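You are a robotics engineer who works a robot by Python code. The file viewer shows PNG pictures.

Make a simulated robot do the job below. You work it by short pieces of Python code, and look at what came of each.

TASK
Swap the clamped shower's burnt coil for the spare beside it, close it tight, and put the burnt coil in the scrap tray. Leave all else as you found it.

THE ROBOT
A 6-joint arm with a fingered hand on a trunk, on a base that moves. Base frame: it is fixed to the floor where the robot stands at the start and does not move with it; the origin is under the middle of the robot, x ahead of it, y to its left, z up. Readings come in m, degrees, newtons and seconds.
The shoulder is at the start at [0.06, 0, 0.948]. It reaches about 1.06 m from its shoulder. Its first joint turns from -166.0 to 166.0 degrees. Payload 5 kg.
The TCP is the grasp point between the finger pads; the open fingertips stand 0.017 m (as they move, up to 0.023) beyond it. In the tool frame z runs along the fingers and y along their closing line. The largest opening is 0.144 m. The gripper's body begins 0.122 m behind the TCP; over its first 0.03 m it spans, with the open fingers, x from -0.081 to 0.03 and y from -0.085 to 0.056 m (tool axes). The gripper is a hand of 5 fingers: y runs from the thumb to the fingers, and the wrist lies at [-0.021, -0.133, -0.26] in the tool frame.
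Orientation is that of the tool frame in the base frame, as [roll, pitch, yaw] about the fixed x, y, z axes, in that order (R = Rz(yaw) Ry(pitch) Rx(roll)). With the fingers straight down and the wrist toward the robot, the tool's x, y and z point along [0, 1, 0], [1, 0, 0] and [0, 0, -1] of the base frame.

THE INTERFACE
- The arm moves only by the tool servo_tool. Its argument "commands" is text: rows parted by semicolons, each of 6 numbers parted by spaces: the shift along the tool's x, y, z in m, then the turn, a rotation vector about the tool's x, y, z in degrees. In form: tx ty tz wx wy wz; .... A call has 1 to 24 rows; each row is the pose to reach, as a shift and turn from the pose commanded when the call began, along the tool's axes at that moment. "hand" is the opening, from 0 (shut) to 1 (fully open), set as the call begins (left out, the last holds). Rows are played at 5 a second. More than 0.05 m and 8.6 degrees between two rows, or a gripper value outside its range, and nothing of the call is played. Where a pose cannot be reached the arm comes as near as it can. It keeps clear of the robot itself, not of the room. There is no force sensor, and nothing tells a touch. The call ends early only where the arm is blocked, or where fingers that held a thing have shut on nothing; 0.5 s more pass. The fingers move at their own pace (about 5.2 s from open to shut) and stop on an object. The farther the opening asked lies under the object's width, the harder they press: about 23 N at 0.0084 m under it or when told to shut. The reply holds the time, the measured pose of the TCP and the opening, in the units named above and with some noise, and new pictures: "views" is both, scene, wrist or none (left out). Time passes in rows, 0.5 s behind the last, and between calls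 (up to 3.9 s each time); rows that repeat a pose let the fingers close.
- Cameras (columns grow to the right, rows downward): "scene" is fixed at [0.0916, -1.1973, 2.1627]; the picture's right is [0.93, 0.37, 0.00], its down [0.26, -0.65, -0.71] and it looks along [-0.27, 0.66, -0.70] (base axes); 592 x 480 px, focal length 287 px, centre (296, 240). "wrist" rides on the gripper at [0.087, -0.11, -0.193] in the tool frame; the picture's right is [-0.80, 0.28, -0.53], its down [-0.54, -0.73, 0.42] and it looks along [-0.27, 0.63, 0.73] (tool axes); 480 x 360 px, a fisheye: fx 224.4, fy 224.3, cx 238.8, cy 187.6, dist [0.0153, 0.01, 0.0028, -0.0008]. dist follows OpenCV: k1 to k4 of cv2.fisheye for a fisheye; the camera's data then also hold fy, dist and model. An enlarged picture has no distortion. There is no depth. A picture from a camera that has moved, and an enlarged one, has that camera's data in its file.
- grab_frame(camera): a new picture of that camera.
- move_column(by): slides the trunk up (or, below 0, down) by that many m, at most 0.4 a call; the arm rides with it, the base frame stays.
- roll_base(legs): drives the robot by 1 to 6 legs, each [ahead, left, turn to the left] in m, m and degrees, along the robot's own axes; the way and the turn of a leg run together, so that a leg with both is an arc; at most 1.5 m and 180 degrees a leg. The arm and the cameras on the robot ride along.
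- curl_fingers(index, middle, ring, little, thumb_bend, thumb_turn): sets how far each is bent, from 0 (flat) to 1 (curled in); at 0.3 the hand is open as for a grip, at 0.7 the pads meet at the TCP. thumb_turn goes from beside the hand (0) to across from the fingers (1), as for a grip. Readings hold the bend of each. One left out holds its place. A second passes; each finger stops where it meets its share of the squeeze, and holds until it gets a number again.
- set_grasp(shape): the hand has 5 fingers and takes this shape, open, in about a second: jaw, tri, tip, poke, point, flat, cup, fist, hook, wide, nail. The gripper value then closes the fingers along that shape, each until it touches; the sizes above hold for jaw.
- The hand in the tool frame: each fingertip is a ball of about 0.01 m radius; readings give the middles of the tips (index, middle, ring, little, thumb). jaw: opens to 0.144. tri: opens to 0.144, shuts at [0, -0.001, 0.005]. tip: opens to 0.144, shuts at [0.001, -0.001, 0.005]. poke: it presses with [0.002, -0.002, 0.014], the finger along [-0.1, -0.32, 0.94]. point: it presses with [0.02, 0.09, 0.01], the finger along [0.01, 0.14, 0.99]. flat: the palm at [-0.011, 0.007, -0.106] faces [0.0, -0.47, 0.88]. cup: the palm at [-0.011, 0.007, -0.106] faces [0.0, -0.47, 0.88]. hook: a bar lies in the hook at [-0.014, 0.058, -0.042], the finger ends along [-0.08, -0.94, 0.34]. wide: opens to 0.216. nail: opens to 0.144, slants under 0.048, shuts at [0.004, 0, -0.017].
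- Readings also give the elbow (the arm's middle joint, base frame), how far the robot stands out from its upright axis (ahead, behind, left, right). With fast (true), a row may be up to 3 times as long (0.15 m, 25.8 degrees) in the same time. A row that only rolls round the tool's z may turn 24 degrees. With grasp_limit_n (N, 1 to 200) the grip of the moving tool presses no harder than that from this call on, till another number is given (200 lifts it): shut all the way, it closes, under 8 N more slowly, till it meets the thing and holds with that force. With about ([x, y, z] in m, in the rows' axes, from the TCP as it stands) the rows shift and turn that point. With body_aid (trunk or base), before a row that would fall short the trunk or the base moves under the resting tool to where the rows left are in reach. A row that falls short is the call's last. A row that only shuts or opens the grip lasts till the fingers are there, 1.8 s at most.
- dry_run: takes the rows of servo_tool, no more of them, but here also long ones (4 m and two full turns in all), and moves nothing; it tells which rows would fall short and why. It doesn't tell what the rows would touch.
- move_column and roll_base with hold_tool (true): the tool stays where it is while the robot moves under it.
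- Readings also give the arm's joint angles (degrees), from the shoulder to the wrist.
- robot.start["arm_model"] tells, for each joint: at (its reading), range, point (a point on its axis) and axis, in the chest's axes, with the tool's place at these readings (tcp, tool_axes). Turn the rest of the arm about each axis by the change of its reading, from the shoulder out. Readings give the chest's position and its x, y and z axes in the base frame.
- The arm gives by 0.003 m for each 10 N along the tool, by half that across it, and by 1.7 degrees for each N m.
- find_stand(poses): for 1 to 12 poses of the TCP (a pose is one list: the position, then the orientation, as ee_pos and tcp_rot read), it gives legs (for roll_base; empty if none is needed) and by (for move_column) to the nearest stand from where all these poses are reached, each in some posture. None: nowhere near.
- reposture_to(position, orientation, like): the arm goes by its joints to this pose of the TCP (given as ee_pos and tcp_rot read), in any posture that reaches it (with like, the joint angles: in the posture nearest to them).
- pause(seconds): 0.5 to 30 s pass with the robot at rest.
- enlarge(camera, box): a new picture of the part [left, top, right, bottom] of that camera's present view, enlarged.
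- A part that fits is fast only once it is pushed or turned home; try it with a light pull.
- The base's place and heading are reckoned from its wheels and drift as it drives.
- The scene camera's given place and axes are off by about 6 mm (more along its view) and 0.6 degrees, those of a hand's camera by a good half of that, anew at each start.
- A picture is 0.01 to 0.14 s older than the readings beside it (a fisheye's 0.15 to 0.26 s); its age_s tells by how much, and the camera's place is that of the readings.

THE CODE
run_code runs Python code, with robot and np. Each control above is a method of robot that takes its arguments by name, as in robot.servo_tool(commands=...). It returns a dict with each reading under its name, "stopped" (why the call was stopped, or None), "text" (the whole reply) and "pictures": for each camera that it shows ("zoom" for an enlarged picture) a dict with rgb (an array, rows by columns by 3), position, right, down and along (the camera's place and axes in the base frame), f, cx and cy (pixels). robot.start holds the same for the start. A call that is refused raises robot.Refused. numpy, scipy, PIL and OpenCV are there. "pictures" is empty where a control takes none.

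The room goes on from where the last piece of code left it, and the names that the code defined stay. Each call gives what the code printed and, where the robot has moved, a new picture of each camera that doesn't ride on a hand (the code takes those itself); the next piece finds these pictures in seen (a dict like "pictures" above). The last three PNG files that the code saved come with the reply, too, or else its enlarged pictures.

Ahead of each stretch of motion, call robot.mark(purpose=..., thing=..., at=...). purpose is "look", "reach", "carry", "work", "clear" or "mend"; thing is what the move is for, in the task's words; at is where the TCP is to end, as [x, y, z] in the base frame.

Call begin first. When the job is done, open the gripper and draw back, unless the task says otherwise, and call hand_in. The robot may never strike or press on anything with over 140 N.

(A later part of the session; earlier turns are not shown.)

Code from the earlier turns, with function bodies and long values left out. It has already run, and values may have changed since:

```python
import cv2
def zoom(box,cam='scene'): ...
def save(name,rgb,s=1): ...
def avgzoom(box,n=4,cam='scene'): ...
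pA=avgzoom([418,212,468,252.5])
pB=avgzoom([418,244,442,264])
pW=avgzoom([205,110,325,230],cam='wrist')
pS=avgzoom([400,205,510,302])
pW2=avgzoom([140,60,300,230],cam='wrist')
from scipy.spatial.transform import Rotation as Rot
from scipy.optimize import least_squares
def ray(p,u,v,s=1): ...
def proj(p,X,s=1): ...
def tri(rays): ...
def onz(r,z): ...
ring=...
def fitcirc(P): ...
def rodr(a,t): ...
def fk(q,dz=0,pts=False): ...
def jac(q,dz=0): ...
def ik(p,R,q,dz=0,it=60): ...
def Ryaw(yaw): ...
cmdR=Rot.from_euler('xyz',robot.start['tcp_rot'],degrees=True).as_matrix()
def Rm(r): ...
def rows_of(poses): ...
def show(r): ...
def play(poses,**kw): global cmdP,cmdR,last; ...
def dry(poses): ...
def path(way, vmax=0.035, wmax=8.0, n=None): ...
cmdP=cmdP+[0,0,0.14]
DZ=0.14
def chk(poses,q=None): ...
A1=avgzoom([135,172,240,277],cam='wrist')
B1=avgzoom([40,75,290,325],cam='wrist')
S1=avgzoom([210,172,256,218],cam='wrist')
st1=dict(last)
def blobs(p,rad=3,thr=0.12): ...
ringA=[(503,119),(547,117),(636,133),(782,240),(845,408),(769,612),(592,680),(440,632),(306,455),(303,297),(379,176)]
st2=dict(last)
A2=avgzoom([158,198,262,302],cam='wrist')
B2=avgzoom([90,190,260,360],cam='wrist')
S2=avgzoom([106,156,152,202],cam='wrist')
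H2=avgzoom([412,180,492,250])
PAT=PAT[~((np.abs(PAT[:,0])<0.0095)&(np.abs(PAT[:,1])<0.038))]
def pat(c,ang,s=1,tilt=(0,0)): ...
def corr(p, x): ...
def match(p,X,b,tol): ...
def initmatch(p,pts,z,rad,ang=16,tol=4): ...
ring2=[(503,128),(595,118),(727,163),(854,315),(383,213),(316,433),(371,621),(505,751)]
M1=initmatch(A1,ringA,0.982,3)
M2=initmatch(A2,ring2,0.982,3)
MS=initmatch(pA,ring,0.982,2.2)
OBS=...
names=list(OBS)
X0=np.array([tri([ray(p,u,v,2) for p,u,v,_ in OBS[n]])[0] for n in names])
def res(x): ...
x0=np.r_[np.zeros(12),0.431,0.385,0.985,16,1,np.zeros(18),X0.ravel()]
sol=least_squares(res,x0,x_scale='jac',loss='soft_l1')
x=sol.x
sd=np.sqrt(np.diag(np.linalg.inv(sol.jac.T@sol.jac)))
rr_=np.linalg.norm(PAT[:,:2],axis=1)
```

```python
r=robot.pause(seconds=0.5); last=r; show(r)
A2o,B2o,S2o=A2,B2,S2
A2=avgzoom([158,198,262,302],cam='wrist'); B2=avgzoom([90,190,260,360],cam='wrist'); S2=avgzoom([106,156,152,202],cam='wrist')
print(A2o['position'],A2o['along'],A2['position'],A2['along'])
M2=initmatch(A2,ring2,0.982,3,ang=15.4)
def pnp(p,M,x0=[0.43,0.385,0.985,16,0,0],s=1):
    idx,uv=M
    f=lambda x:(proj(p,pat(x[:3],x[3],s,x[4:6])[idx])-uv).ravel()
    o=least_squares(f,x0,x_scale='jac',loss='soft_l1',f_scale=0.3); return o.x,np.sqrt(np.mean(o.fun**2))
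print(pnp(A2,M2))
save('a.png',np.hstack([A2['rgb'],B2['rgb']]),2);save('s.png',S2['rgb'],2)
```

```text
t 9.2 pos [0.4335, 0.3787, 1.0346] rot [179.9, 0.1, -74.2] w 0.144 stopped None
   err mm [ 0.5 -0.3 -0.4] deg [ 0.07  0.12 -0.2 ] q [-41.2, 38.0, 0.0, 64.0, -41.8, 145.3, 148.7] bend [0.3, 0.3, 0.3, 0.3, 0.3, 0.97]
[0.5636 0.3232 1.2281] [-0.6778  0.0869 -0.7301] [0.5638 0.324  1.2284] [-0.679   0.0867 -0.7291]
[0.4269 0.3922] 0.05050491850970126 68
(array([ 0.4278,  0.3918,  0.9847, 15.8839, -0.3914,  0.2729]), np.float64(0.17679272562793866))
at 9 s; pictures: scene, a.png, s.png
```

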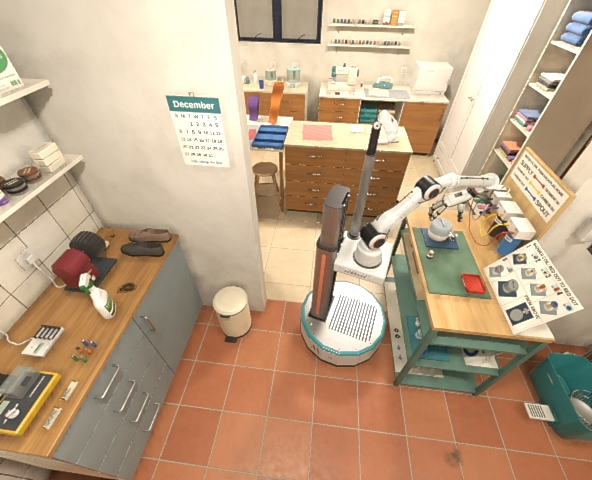

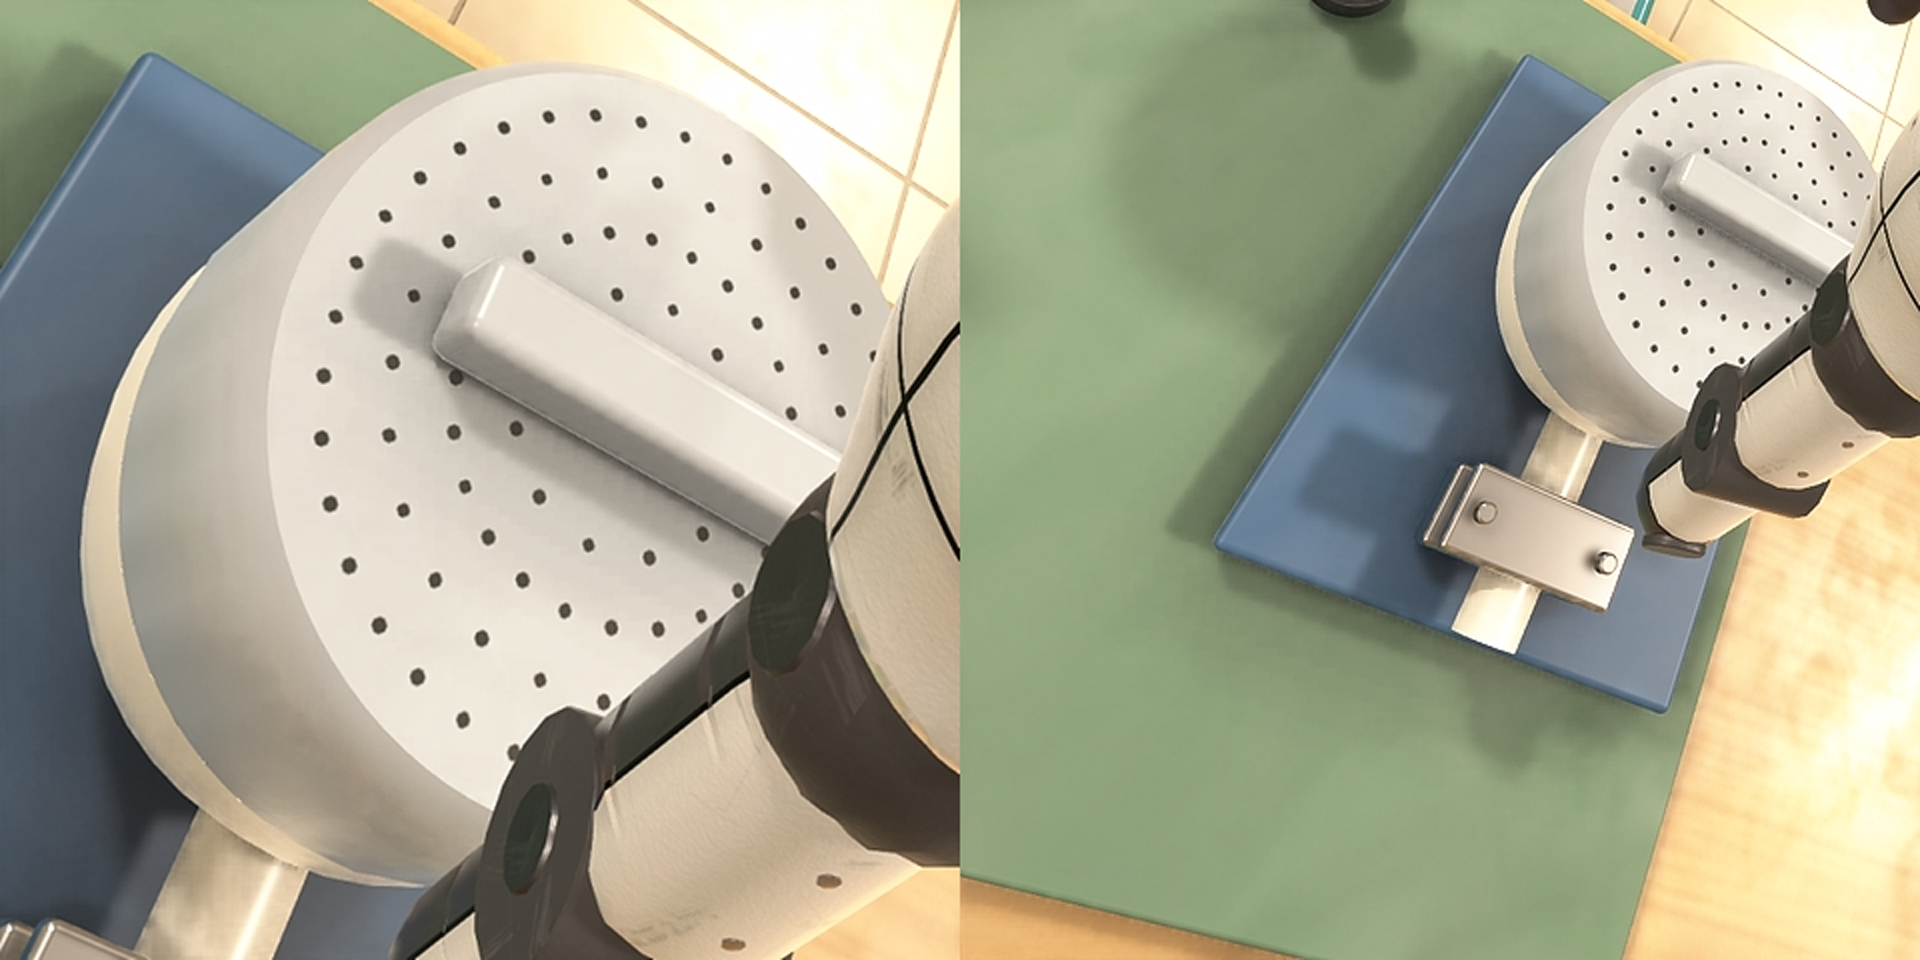

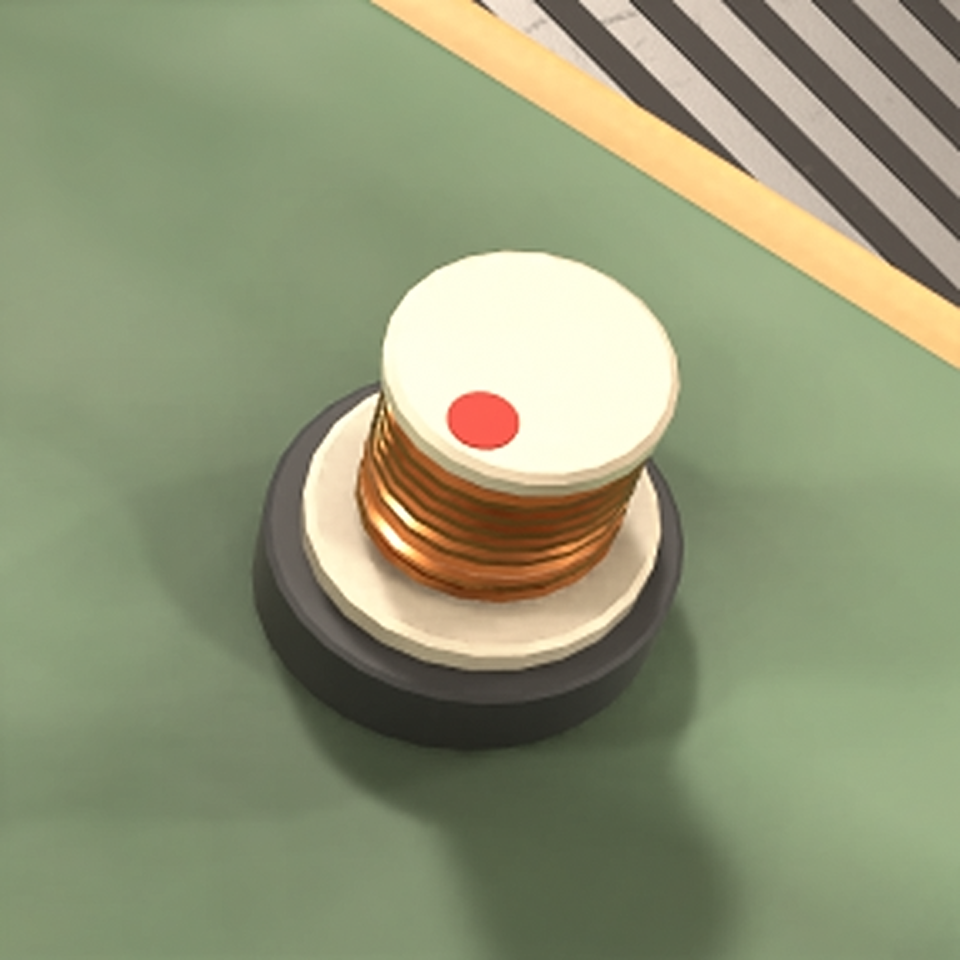

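```python
OBS={'dot':[(S1,540,374,1),(S2,482.5,420,2),(pB,698,407,'s')],
 'plNL':[(B1,649,710,1),(pW,344,712,0),(pA,89,382,'s')],
 'plFL':[(B1,362,550,1),(pW,359,336,0),(B2,1665-960,709,2)],
 'plFR':[(B1,546,368,1),(B2,1218-960,543,2),(pA,973,862,'s')],
 'plNR':[(B2,1528-960,57,2),(pA,209,797,'s')],
 'matFL':[(B1,189,510,1),(pW,306,212,0),(pA,1056,460,'s')],
 'matNL':[(pW,264,832,0),(pS,175,222,'s')],
 'bolt1':[(A1,115,141,1),(B2,1486-960,512,2)],
 'tabNL':[(pS,103,48,'s'),(pW2,242,799,0)]}
def res(x):
    cw=x[:6];cs=x[6:12];cap=x[12:17];pv=x[17:35].reshape(3,6);X=x[35:].reshape(-1,3)
    def cam(p,k): return corr(p,cs) if k=='s' else corr(p,cw+pv[k])
    r=[cw[:3]/0.0025,cw[3:]/0.25,cs[:3]/0.006,cs[3:]/0.5,(pv[:,:3]/np.array([[0.0003],[0.0015],[0.0003]])).ravel(),(pv[:,3:]/np.array([[0.03],[0.3],[0.03]])).ravel()]
    for p,(idx,uv),k in ((A1,M1,1),(A2,M2,2),(pA,MS,'s')):
        r.append(((proj(cam(p,k),pat(cap[:3],cap[3],cap[4])[idx])-uv)/0.4).ravel())
    for n,Xi in zip(names,X):
        for p,u,v,k in OBS[n]: r.append((proj(cam(p,k),Xi,2)[0]-[u,v])/(1.5))
    zi=[X[names.index(n),2] for n in ('plNL','plFL','plFR','plNR')]; r.append((np.array(zi)-np.mean(zi))/0.0003)
    r.append([(X[names.index('matFL'),2]-X[names.index('matNL'),2])/0.0003])
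    return np.concatenate(r)
sol=least_squares(res,x0,x_scale='jac'); x=sol.x
sd=np.sqrt(np.diag(np.linalg.inv(sol.jac.T@sol.jac)))
print('rms',np.sqrt(np.mean(sol.fun**2)),'\ncw',x[:6],sd[:6],'\ncs',x[6:12],'\ncap',x[12:17],sd[12:17],'\n',x[17:35].reshape(3,6))
for n,Xi in zip(names,x[35:].reshape(-1,3)): print(n,Xi)
CW=x[:6].copy();CS=x[6:12].copy();CAP=x[12:17].copy(); XP=dict(zip(names,x[35:].reshape(-1,3)))
def circ(c,r,n=72):
    a=np.linspace(0,2*np.pi,n+1); return np.array(c)+np.c_[r*np.cos(a),r*np.sin(a),0*a]
def draw(p,curves,s=2,img=None,col=(0,255,0)):
    if img is None: img=cv2.resize(p['rgb'],None,fx=s,fy=s,interpolation=cv2.INTER_CUBIC)
    for cu in curves:
        uv=proj(p,cu,s)
        if len(uv)==1: cv2.drawMarker(img,tuple(int(round(t)) for t in uv[0]),col,cv2.MARKER_CROSS,12,1)
        else: cv2.polylines(img,[(uv*16).round().astype(np.int32)],False,col,1,cv2.LINE_AA,4)
    return img
def tips(r): return np.array(r['ee_pos'])+np.array(r['fingertips'])@Rm(r).T
def ball(p,c,r=0.01):
    d=c-p['position'];d/=np.linalg.norm(d);a=np.cross(d,[0,0,1.]);a/=np.linalg.norm(a);b=np.cross(d,a);t=np.linspace(0,2*np.pi,40)
    return c+r*(np.outer(np.cos(t),a)+np.outer(np.sin(t),b))
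H2=corr(avgzoom([422,195,472,245]),CS); W2=corr(avgzoom([150,150,330,330],cam='wrist'),CW)
cc=CAP[:3]; cu=[circ(cc,0.057),circ(cc-[0,0,0.005],0.061),circ(cc-[0,0,0.056],0.0625)]
save('a.png',draw(W2,cu+[ball(W2,t) for t in tips(last)])); save('h.png',draw(H2,cu+[ball(H2,t) for t in tips(last)]))
```

```text
rms 0.3994717893173176 
cw [-0.0029 -0.0013 -0.0022 -0.4143  0.1121 -0.1456] [0.0016 0.0013 0.0018 0.0843 0.0767 0.1165] 
cs [-0.0004  0.0045  0.0012 -0.0674  0.0386 -0.6441] 
cap [ 0.4322  0.39    0.9873 15.7069  0.9919] [0.0006 0.0006 0.0026 0.1417 0.0029] 
 [[ 0.0001 -0.     -0.      0.0036  0.0037 -0.0033]
 [-0.0017  0.001  -0.0013  0.0205  0.0179  0.2586]
 [-0.     -0.      0.     -0.0098 -0.0022 -0.0013]]
dot [0.4171 0.2142 0.8968]
plNL [0.3397 0.4498 0.8644]
plFL [0.5284 0.5033 0.8645]
plFR [0.5735 0.3434 0.8645]
plNR [0.3843 0.2901 0.8644]
matFL [0.6008 0.5453 0.8463]
matNL [0.2851 0.4576 0.8462]
bolt1 [0.5276 0.3936 0.9148]
tabNL [0.2152 0.6484 0.8354]
at 9 s; pictures: a.png, h.png
```

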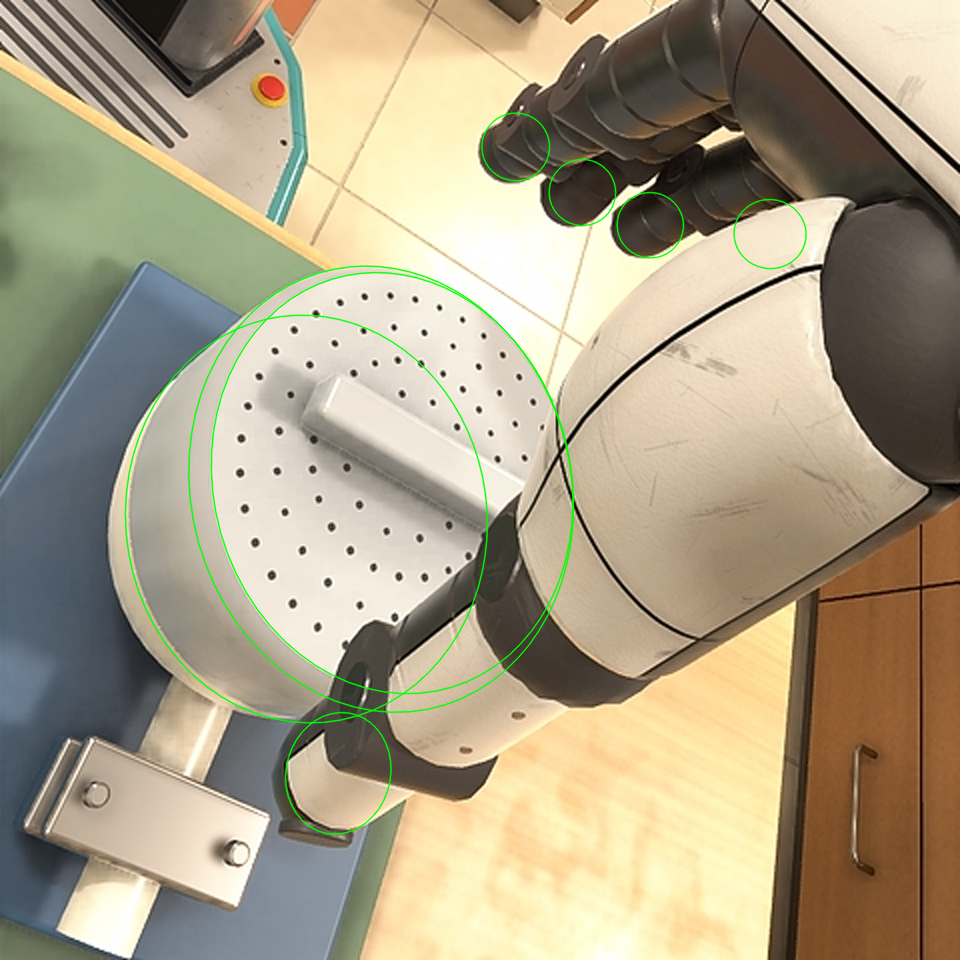

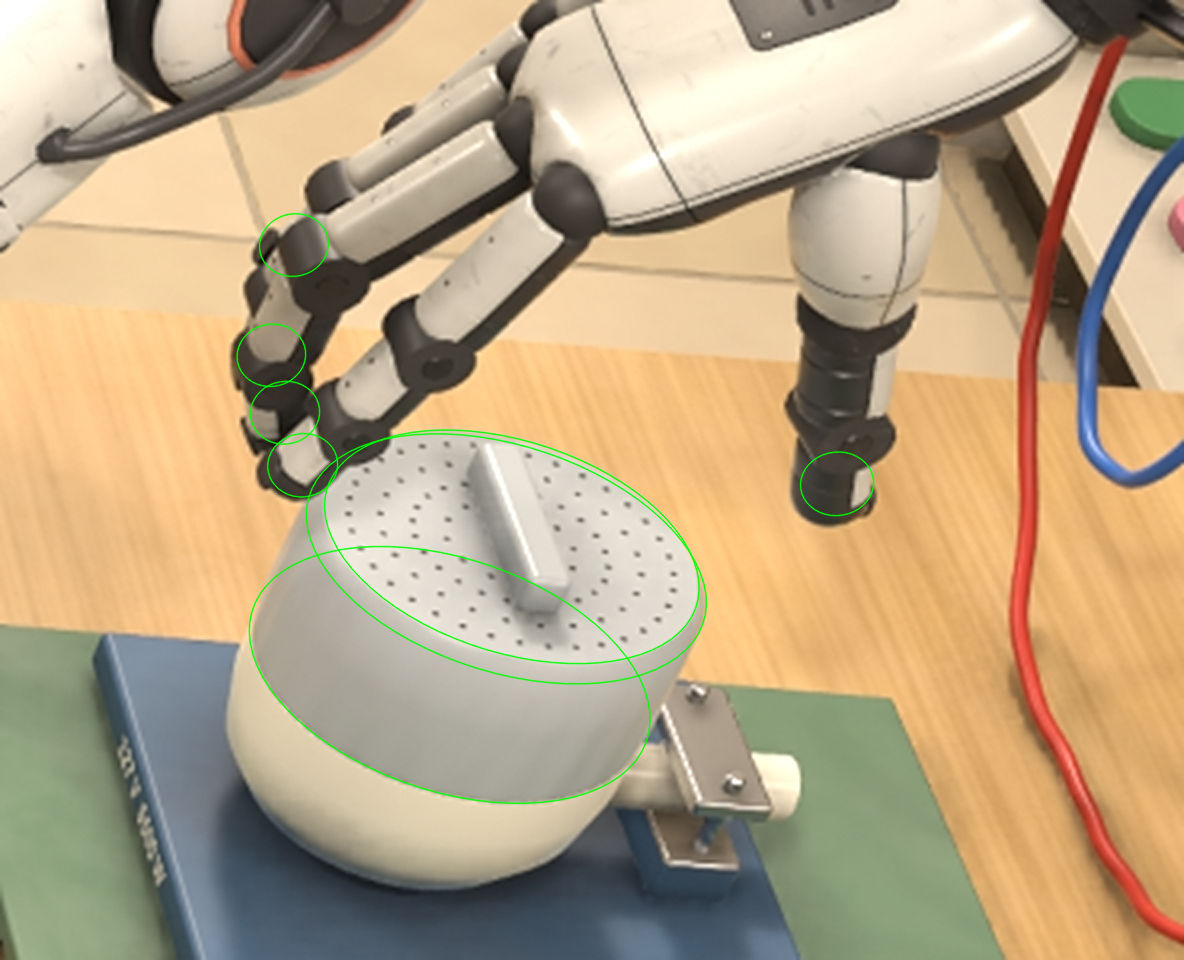

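```python
C=CAP[:2].copy(); OFF=np.array([-0.008,0,0])
def cappose(yaw,z,c=None):
    c=C if c is None else c; R=Ryaw(yaw); return (np.array([c[0],c[1],z])-R@OFF,R)
pg,Rg=cappose(-74,0.977)
robot.mark(purpose='reach',thing='shower cap',at=list(pg))
P=[cappose(-74,z) for z in (1.025,1.008,0.993,0.982,0.977)]
r=play(P)
r=play([(pg,Rg)],hand=0.65)
print(r['fingertips'])
def look(wbox=[150,150,330,330],sbox=[420,203,468,251],cu=[],balls=False,n=3):
    global W_,H_
    W_=corr(avgzoom(wbox,n,cam='wrist'),CW); H_=corr(avgzoom(sbox,n),CS)
    for nm,p in (('w.png',W_),('h.png',H_)):
        save(nm,draw(p,cu+([ball(p,t) for t in tips(last)] if balls else [])))
    return W_,H_
look();
```

```text
t 10.6 pos [0.4353, 0.3824, 0.9771] rot [179.9, 0.1, -74.2] w 0.144 stopped None
   err mm [0.9 0.1 0.1] deg [ 0.07  0.12 -0.2 ] q [-41.4, 40.7, 0.0, 67.9, -33.3, 133.0, 155.9] bend [0.3, 0.3, 0.3, 0.3, 0.3, 0.97]
t 11.9 pos [0.4353, 0.3846, 0.9769] rot [180.0, 0.1, -74.2] w 0.1151 stopped None
   err mm [ 0.9  2.3 -0.1] deg [ 0.1   0.03 -0.2 ] q [-41.3, 40.6, 0.0, 67.9, -33.2, 132.9, 156.0] bend [0.38, 0.37, 0.4, 0.41, 0.38, 0.99]
[[0.0093, 0.067, 0.0061], [-0.0164, 0.0691, 0.0047], [-0.0389, 0.0635, -0.0005], [-0.0603, 0.0658, -0.0197], [0.0001, -0.0667, 0.0057]]
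at 12 s; pictures: scene, w.png, h.png
```

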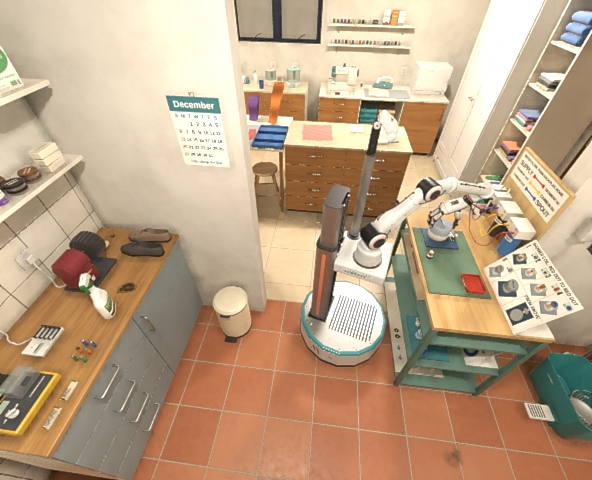

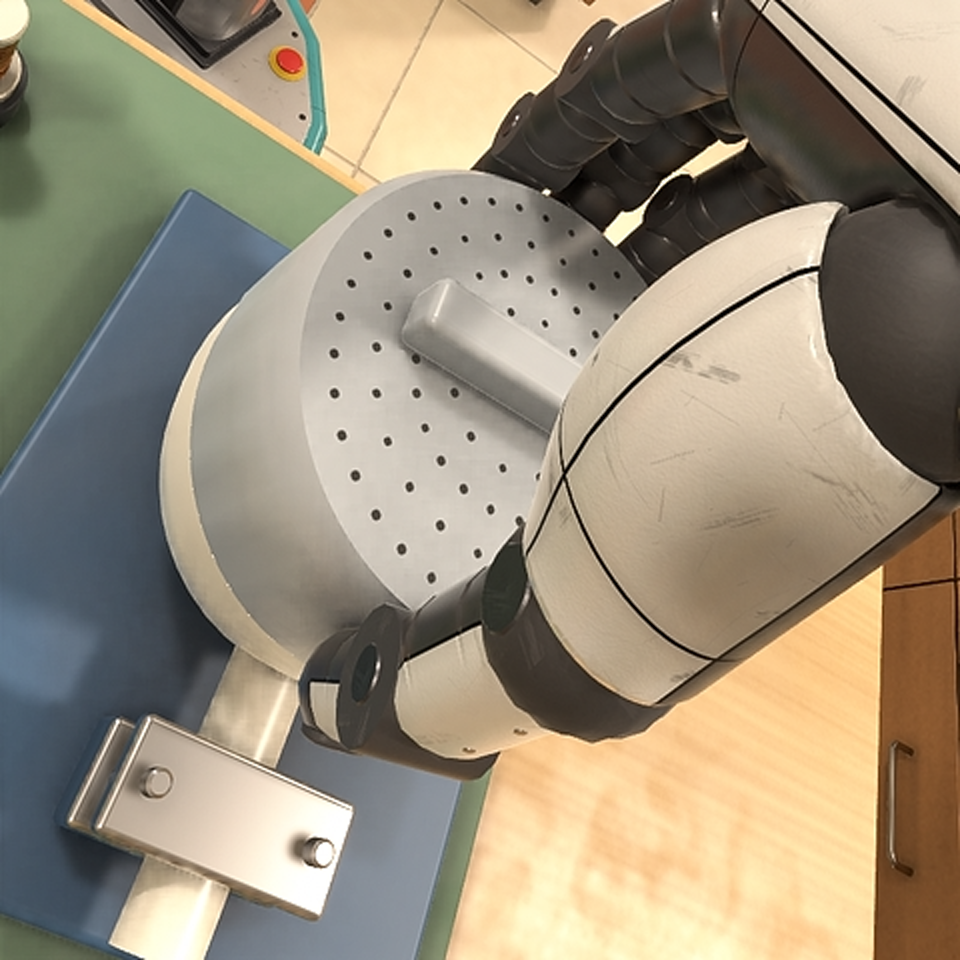

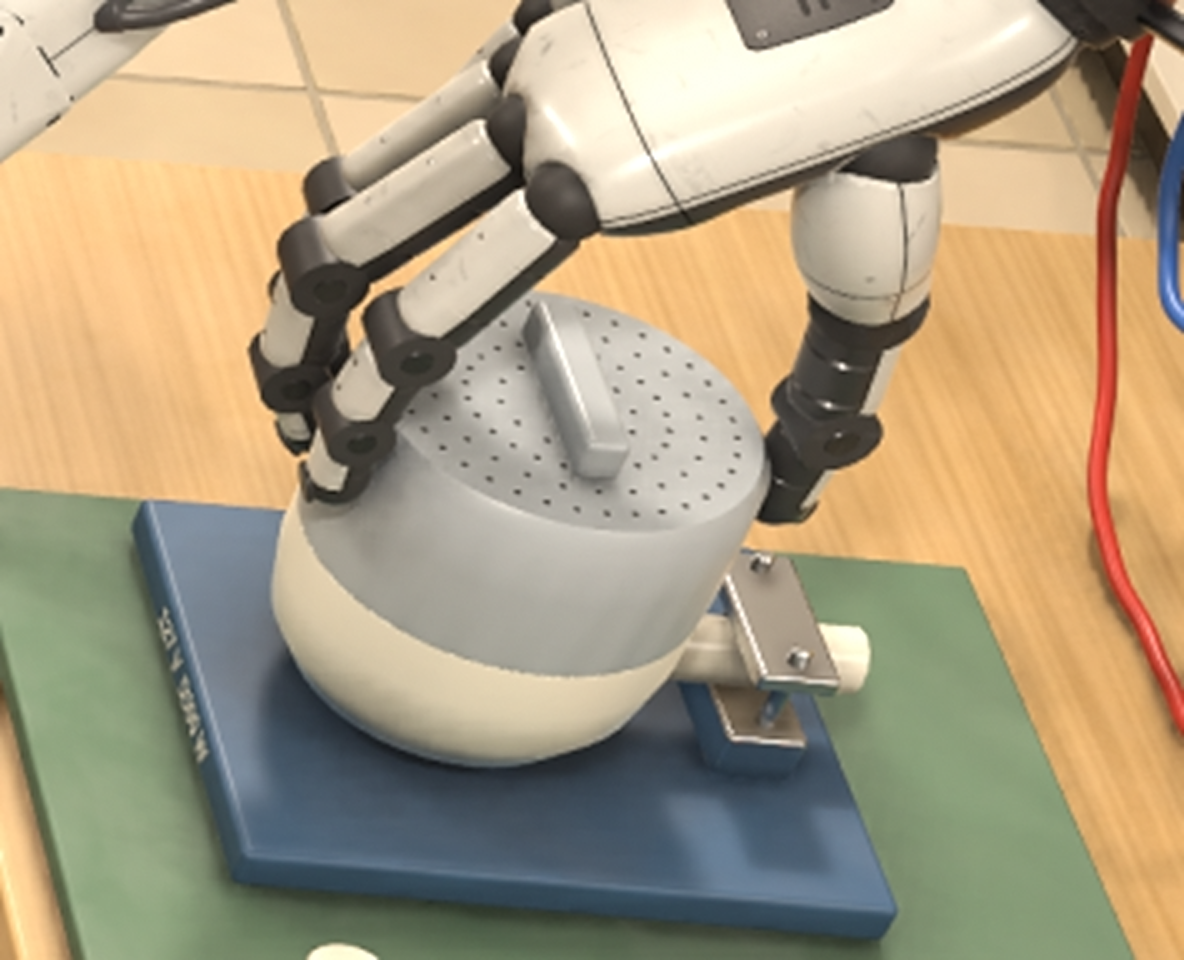

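```python
def capfit(p,c0,ang0,rad,rng=15,zr=0.008,full=True):
    b=blobs(p,rad); best=None
    from scipy.spatial import cKDTree
    T=cKDTree(b)
    for dz_ in np.arange(-zr,zr+1e-9,0.001):
      for dx in np.arange(-0.003,0.0031,0.001):
        for dy in (np.arange(-0.003,0.0031,0.001) if full else [0]):
          for a in np.arange(ang0-rng,ang0+rng+.1,1.5):
            d,_=T.query(proj(p,pat(np.array(c0)+[dx,dy,dz_],a,CAP[4]))); sc=np.exp(-(d/2.5)**2).sum()
            if best is None or sc>best[0]: best=(sc,np.array(c0)+[dx,dy,dz_],a)
    idx,uv=match(p,pat(best[1],best[2],CAP[4]),b,3.5)
    if full: xx,rms=pnp(p,(idx,uv),[*best[1],best[2],0,0],CAP[4])
    else:
        f=lambda x:(proj(p,pat([x[0],c0[1],x[1]],x[2],CAP[4])[idx])-uv).ravel()
        o=least_squares(f,[best[1][0],best[1][2],best[2]],x_scale='jac',loss='soft_l1',f_scale=0.3); xx=o.x; rms=np.sqrt(np.mean(o.fun**2))
    print('capfit',xx,'n',len(idx),'rms',round(rms,2)); return xx,(idx,uv)
CV=[]
xx,M=capfit(W_,CAP[:3],15.7,2,3,0.003); CV.append((corr(W_,np.zeros(6)),M,dict(last)))
capfit(H_,CAP[:3],15.7,2,3,0.003,False)
robot.mark(purpose='work',thing='shower cap',at=list(cappose(16,0.978)[0]))
ys=np.r_[-71,np.arange(-66,13,7.8),15.5,16,16]
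P=[cappose(y,0.977+0.0008*(y+74)/90) for y in ys]; chk(P)
r=play(P); print(r['fingertips'])
look()
xx,M=capfit(W_,CAP[:3],105.7,2,15,0.004); CV.append((W_,M,dict(last)))
capfit(H_,CAP[:3],105.7,2,15,0.004,False);
```

```text
capfit [ 0.4322  0.3896  0.9869 15.8724  0.0624 -0.1341] n 47 rms 0.09
capfit [ 0.4322  0.9874 15.6904] n 67 rms 0.1
n 15 err 0.0 minsv 0.055 maxdq 8.2 q [-58.  32.   0.  83. -64. 113. 100.]
t 15.0 pos [0.4391, 0.392, 0.9777] rot [179.9, 0.2, 16.0] w 0.1138 stopped None
   err mm [-0.8 -0.2 -0.1] deg [-0.15  0.16  0.  ] q [-57.9, 30.9, 0.0, 83.4, -63.5, 112.6, 100.2] bend [0.39, 0.38, 0.41, 0.42, 0.39, 0.99]
[[0.0092, 0.0659, 0.0065], [-0.0149, 0.0678, 0.006], [-0.0395, 0.0617, -0.0002], [-0.0592, 0.0639, -0.0197], [0.0002, -0.0663, 0.0036]]
capfit [  0.4321   0.3892   0.9889 106.3267  -0.0304  -0.0744] n 43 rms 0.32
capfit [ 0.4322  0.9882 96.2796] n 11 rms 0.72
at 15 s; pictures: scene, w.png, h.png
```

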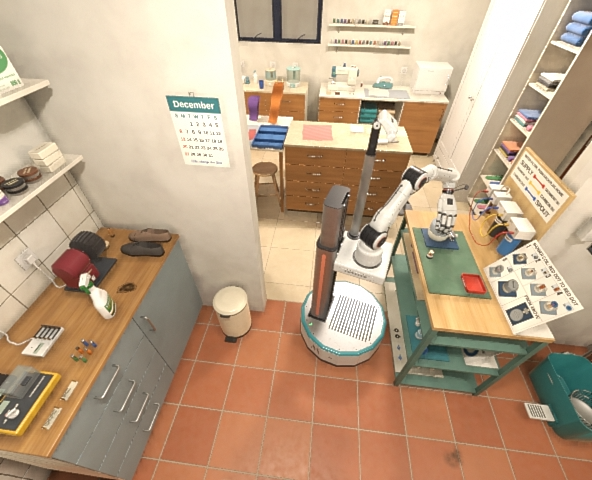

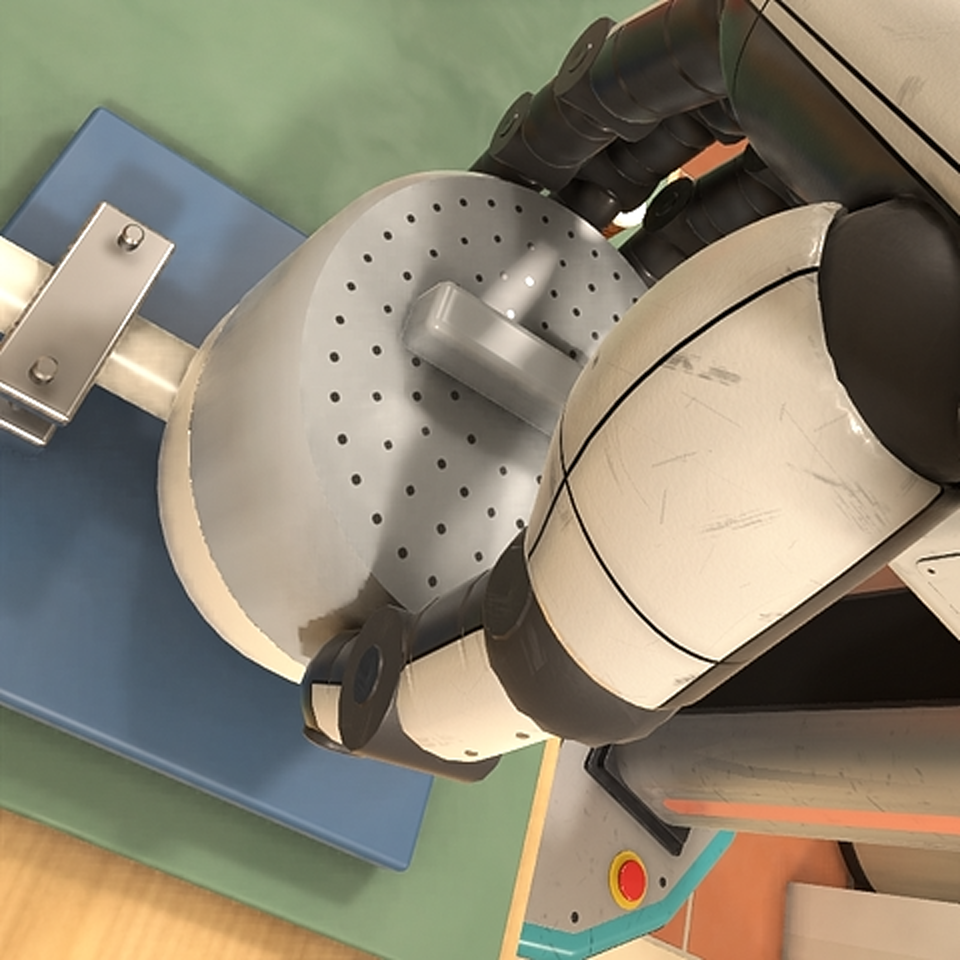

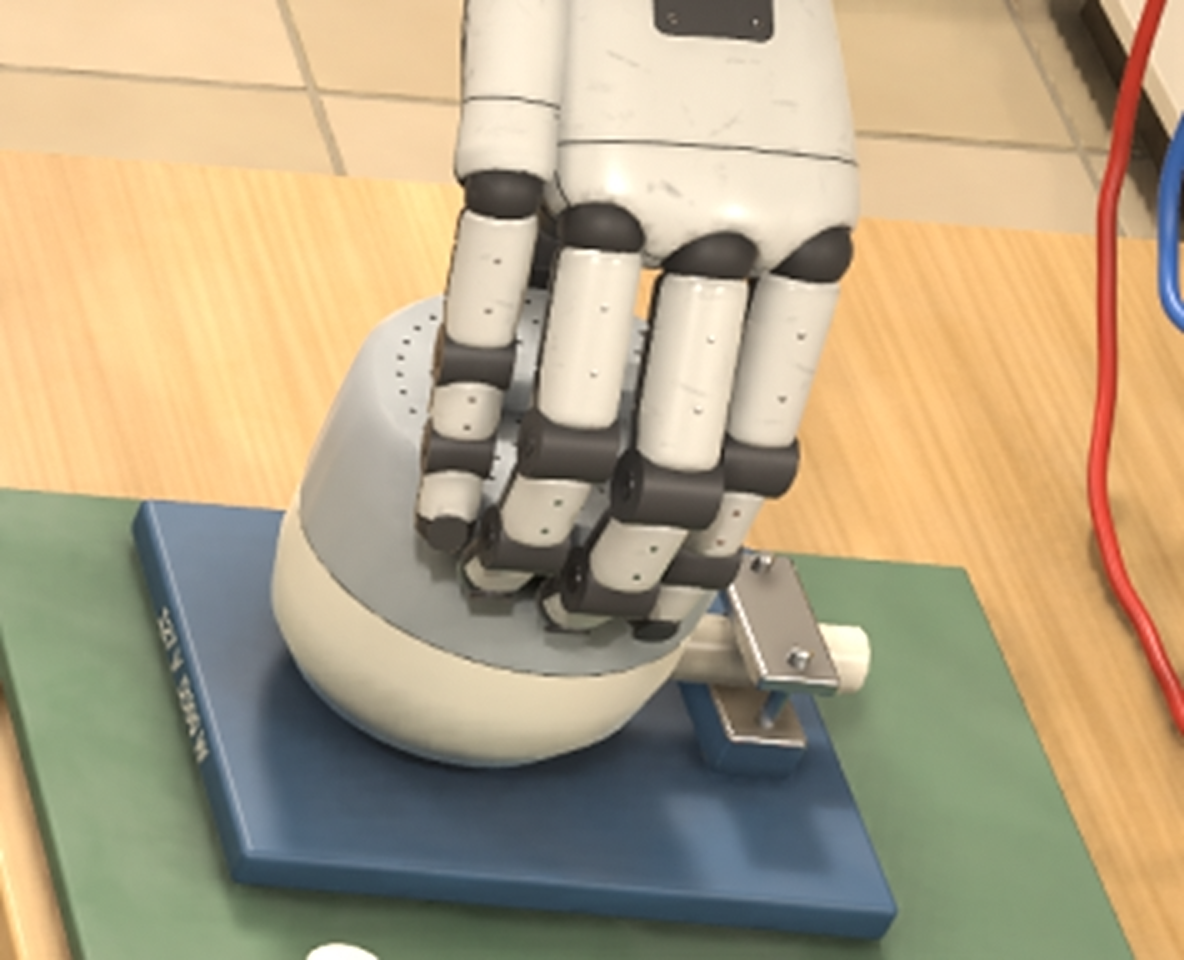

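```python
def turnpath(y0,y1,z0,z1,c=None,dqmax=11,wmax=8.2,settle=1):
    q=np.array(last['joint angles'],float); ys=np.linspace(y0,y1,int(abs(y1-y0))+1); cost=[0]
    q,_,_=ik(*cappose(y0,z0,c),q,DZ)
    for a,b in zip(ys[:-1],ys[1:]):
        q2,e,sv=ik(*cappose(b,z0,c),q,DZ); cost.append(max(abs(b-a)/wmax,np.abs(q2-q).max()/dqmax)); q=q2
    L=np.cumsum(cost); n=int(np.ceil(L[-1]+1.0)); w=np.ones(n); w[0]=0.55; w[-1]=0.45
    yy=np.interp(np.cumsum(w)/w.sum()*L[-1],L,ys); yy=np.r_[yy,[y1]*settle]
    return [cappose(y,z0+(z1-z0)*(y-y0)/(y1-y0),c) for y in yy]
robot.mark(purpose='work',thing='shower cap',at=list(cappose(116,0.98)[0]))
P=turnpath(16,116,0.9778,0.9797); chk(P)
r=play(P); print(r['fingertips'])
look()
xx,M=capfit(W_,CAP[:3]+[0,0,.002],205.7,2,6,0.004); CV.append((W_,M,dict(last)))
capfit(H_,CAP[:3]+[0,0,.002],205.7,2,6,0.004,False);
```

```text
n 15 err 0.0 minsv 0.058 maxdq 10.0 q [-51.   2.   0. 122. -44.  30.  46.]
t 18.2 pos [0.4275, 0.3962, 0.9784] rot [179.9, 0.1, 116.2] w 0.1172 stopped None
   err mm [-1.2 -1.  -1.3] deg [-0.05 -0.13  0.2 ] q [-51.0, 1.5, 0.0, 123.2, -43.9, 29.3, 46.6] bend [0.38, 0.38, 0.41, 0.42, 0.38, 0.99]
[[0.0084, 0.0661, 0.0056], [-0.0159, 0.0677, 0.0059], [-0.0396, 0.0618, -0.0004], [-0.0592, 0.0639, -0.0197], [-0.0007, -0.067, 0.004]]
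capfit [  0.4336   0.3886   0.9894 206.0829   0.0398  -0.0567] n 54 rms 0.23
capfit [  0.4322   0.989  205.8966] n 75 rms 0.11
at 18 s; pictures: scene, w.png, h.png
```

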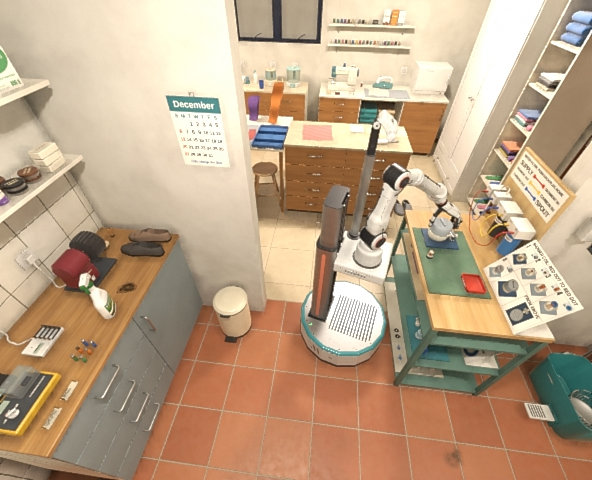

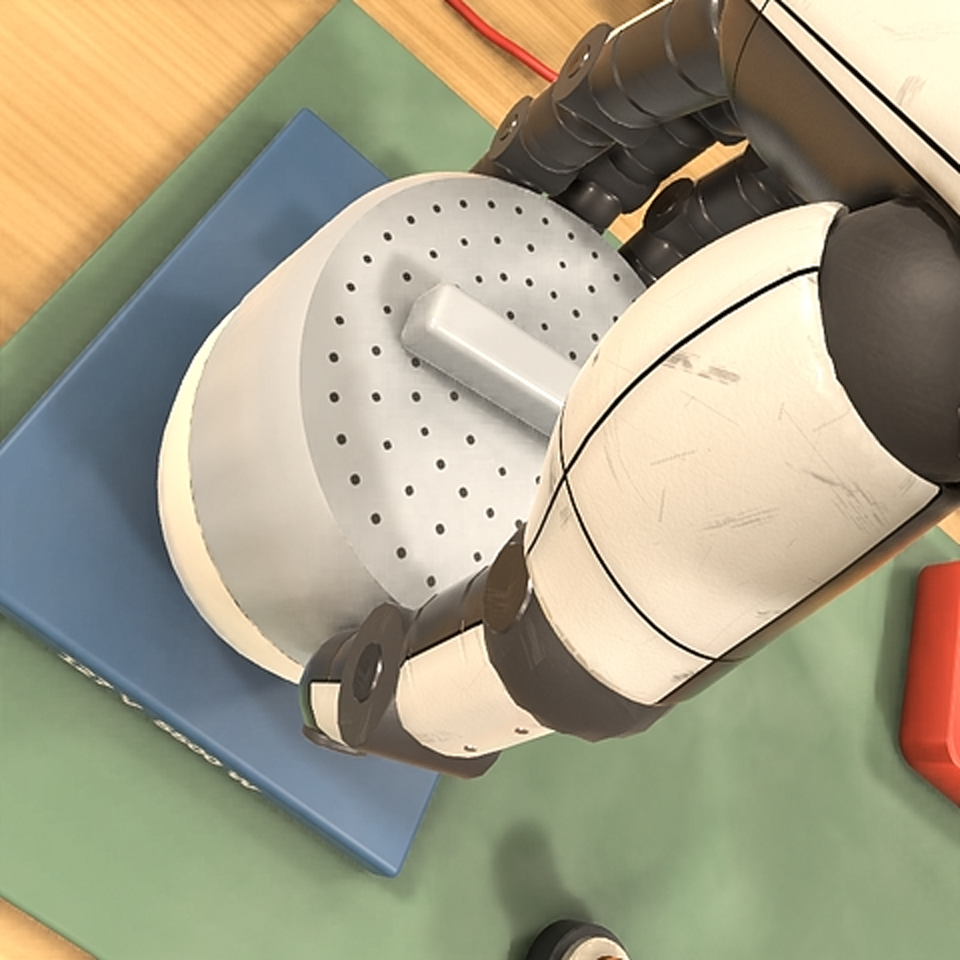

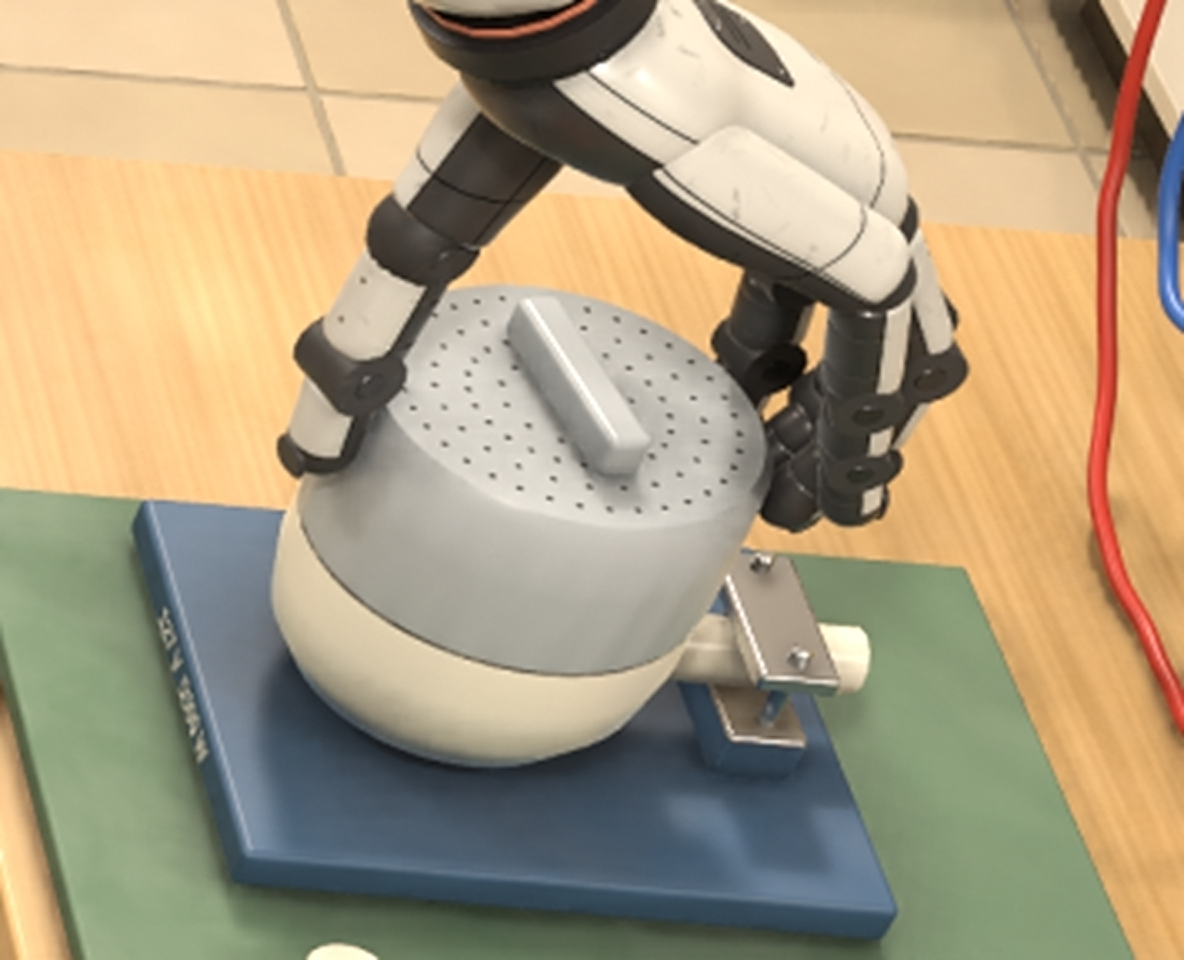

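```python
robot.mark(purpose='work',thing='shower cap',at=list(cappose(246,0.982)[0]))
P=turnpath(116,246,0.9797,0.982,dqmax=12); chk(P)
r=play(P); print(r['fingertips'])
look()
xx,M=capfit(W_,CAP[:3]+[0,0,.003],335.7,2,6,0.004); CV.append((W_,M,dict(last)))
capfit(H_,CAP[:3]+[0,0,.003],335.7,2,6,0.004,False);
```

```text
n 23 err 0.0 minsv 0.042 maxdq 11.7 q [ -35.   32.    0.   82.   -3.  107. -162.]
t 23.0 pos [0.4287, 0.3816, 0.9793] rot [179.8, 0.3, -113.9] w 0.1165 stopped None
   err mm [-0.2 -1.1 -2.7] deg [0.36 0.06 0.1 ] q [-34.5, 30.9, 0.0, 83.0, -2.5, 106.4, -162.9] bend [0.38, 0.37, 0.41, 0.42, 0.38, 0.99]
[[0.0093, 0.0676, 0.0054], [-0.0148, 0.0689, 0.0055], [-0.0393, 0.0636, 0.0014], [-0.0592, 0.0639, -0.0197], [-0.0007, -0.067, 0.004]]
capfit [  0.4331   0.3899   0.9912 336.3625  -0.3782   0.0932] n 47 rms 0.15
capfit [  0.4322   0.9901 336.2636] n 78 rms 0.13
at 23 s; pictures: scene, w.png, h.png
```

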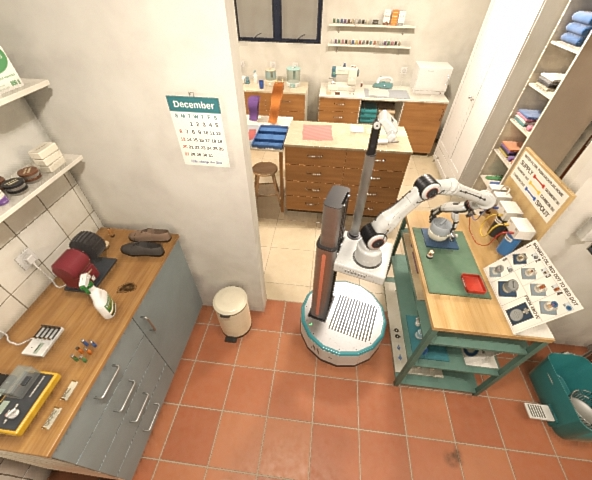

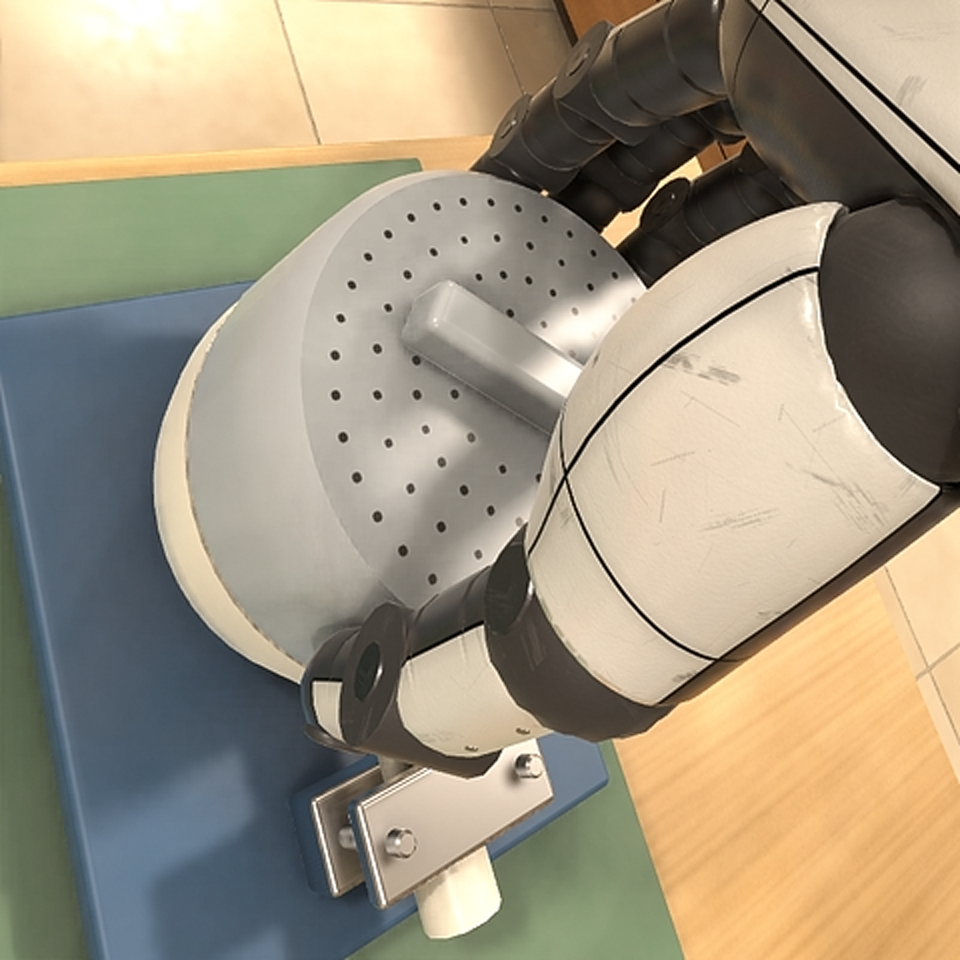

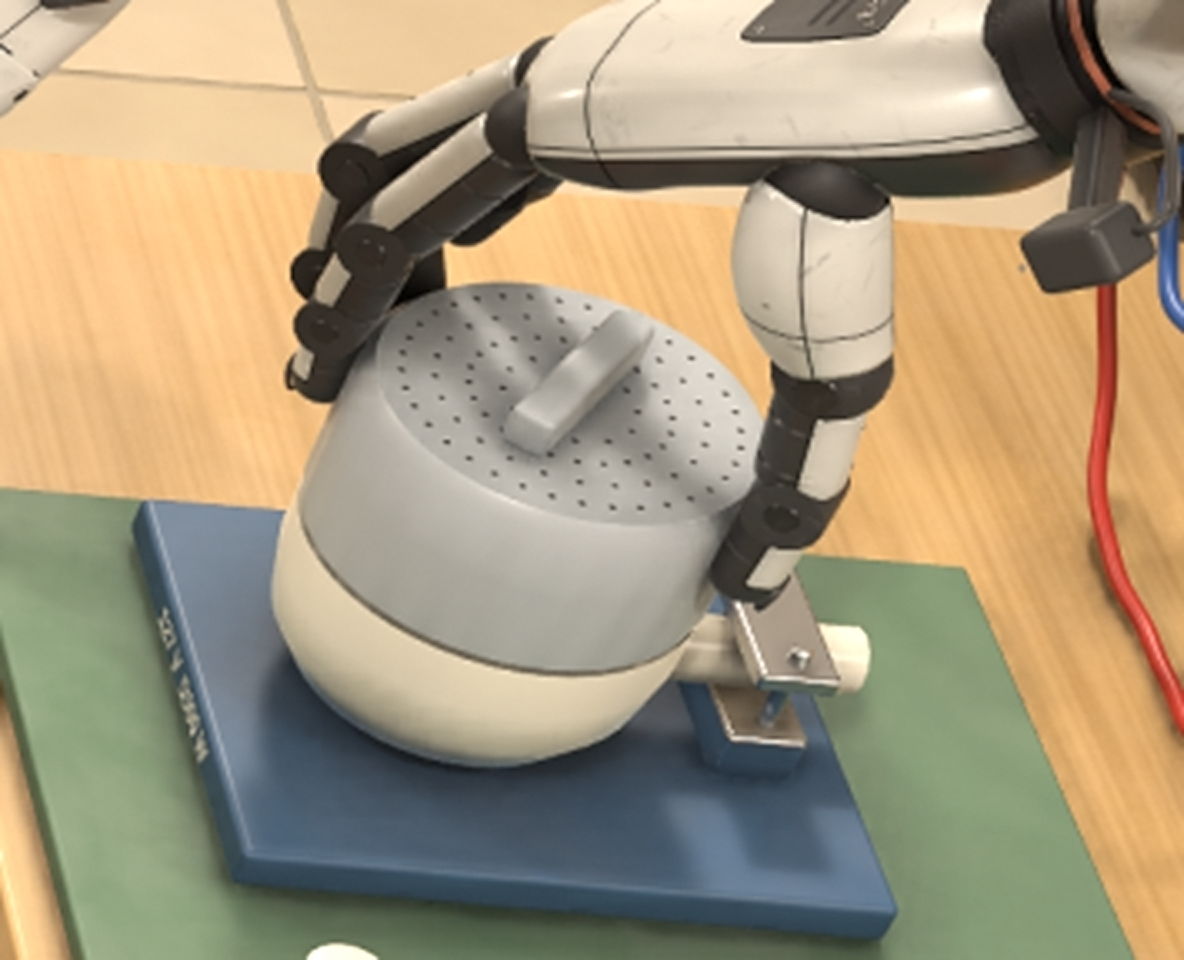

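```python
def rollback(y0,y1,z,n=24,**kw):
    global cmdP,cmdR,last
    q=np.array(last['joint angles'],float); ys=np.linspace(y0,y1,int(abs(y1-y0))+1); cost=[0]
    q,_,_=ik(*cappose(y0,z),q,DZ)
    for a,b in zip(ys[:-1],ys[1:]):
        q2,e,sv=ik(*cappose(b,z),q,DZ); assert e<1e-3; cost.append(max(abs(b-a),np.abs(q2-q).max()*0.8)); q=q2
    L=np.cumsum(cost); w=np.ones(n); w[0]=0.5; w[-1]=0.4
    yy=np.interp(np.cumsum(w)/w.sum()*L[-1],L,ys); print('steps',np.diff(np.r_[y0,yy]).round(1))
    r=robot.servo_tool(commands='; '.join(f'0 0 0 0 0 {-(y-y0):.4f}' for y in yy),about=[float(t) for t in OFF],**kw)
    cmdP,cmdR=cappose(y1,z); last=r; show(r)
    if r['stopped']: print(r['text'])
    return r
robot.mark(purpose='reach',thing='shower cap',at=list(cappose(-74,0.9797)[0]))
r=play([cappose(246,0.9797)],hand=1.0)
r=rollback(246,-74,0.9797)
look()
capfit(H_,CAP[:3]+[0,0,.003],335.7,2,6,0.004,False);
```

```text
t 24.3 pos [0.4281, 0.3807, 0.9803] rot [179.9, 0.1, -114.0] w 0.1347 stopped None
   err mm [-0.8 -2.   0.6] deg [0.13 0.05 0.  ] q [-34.7, 31.0, 0.0, 83.0, -2.7, 106.5, -162.5] bend [0.31, 0.3, 0.3, 0.33, 0.34, 0.98]
steps [ -8.2 -16.4 -16.4 -16.4 -16.4 -13.6  -9.6  -7.2  -6.1  -6.   -7.1 -10.5 -16.  -16.4 -16.4 -16.4 -16.4 -16.4 -16.4 -16.4 -16.4 -16.4 -16.4  -6.6]
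Traceback (most recent call last):
  File "code23", line 15, in <module>
    r=rollback(246,-74,0.9797)
  File "code23", line 9, in rollback
    r=robot.servo_tool(commands='; '.join(f'0 0 0 0 0 {-(y-y0):.4f}' for y in yy),about=[float(t) for t in OFF],**kw)
Refused: row 2 steps farther than a row can; nothing moved
at 25 s; pictures: scene
```

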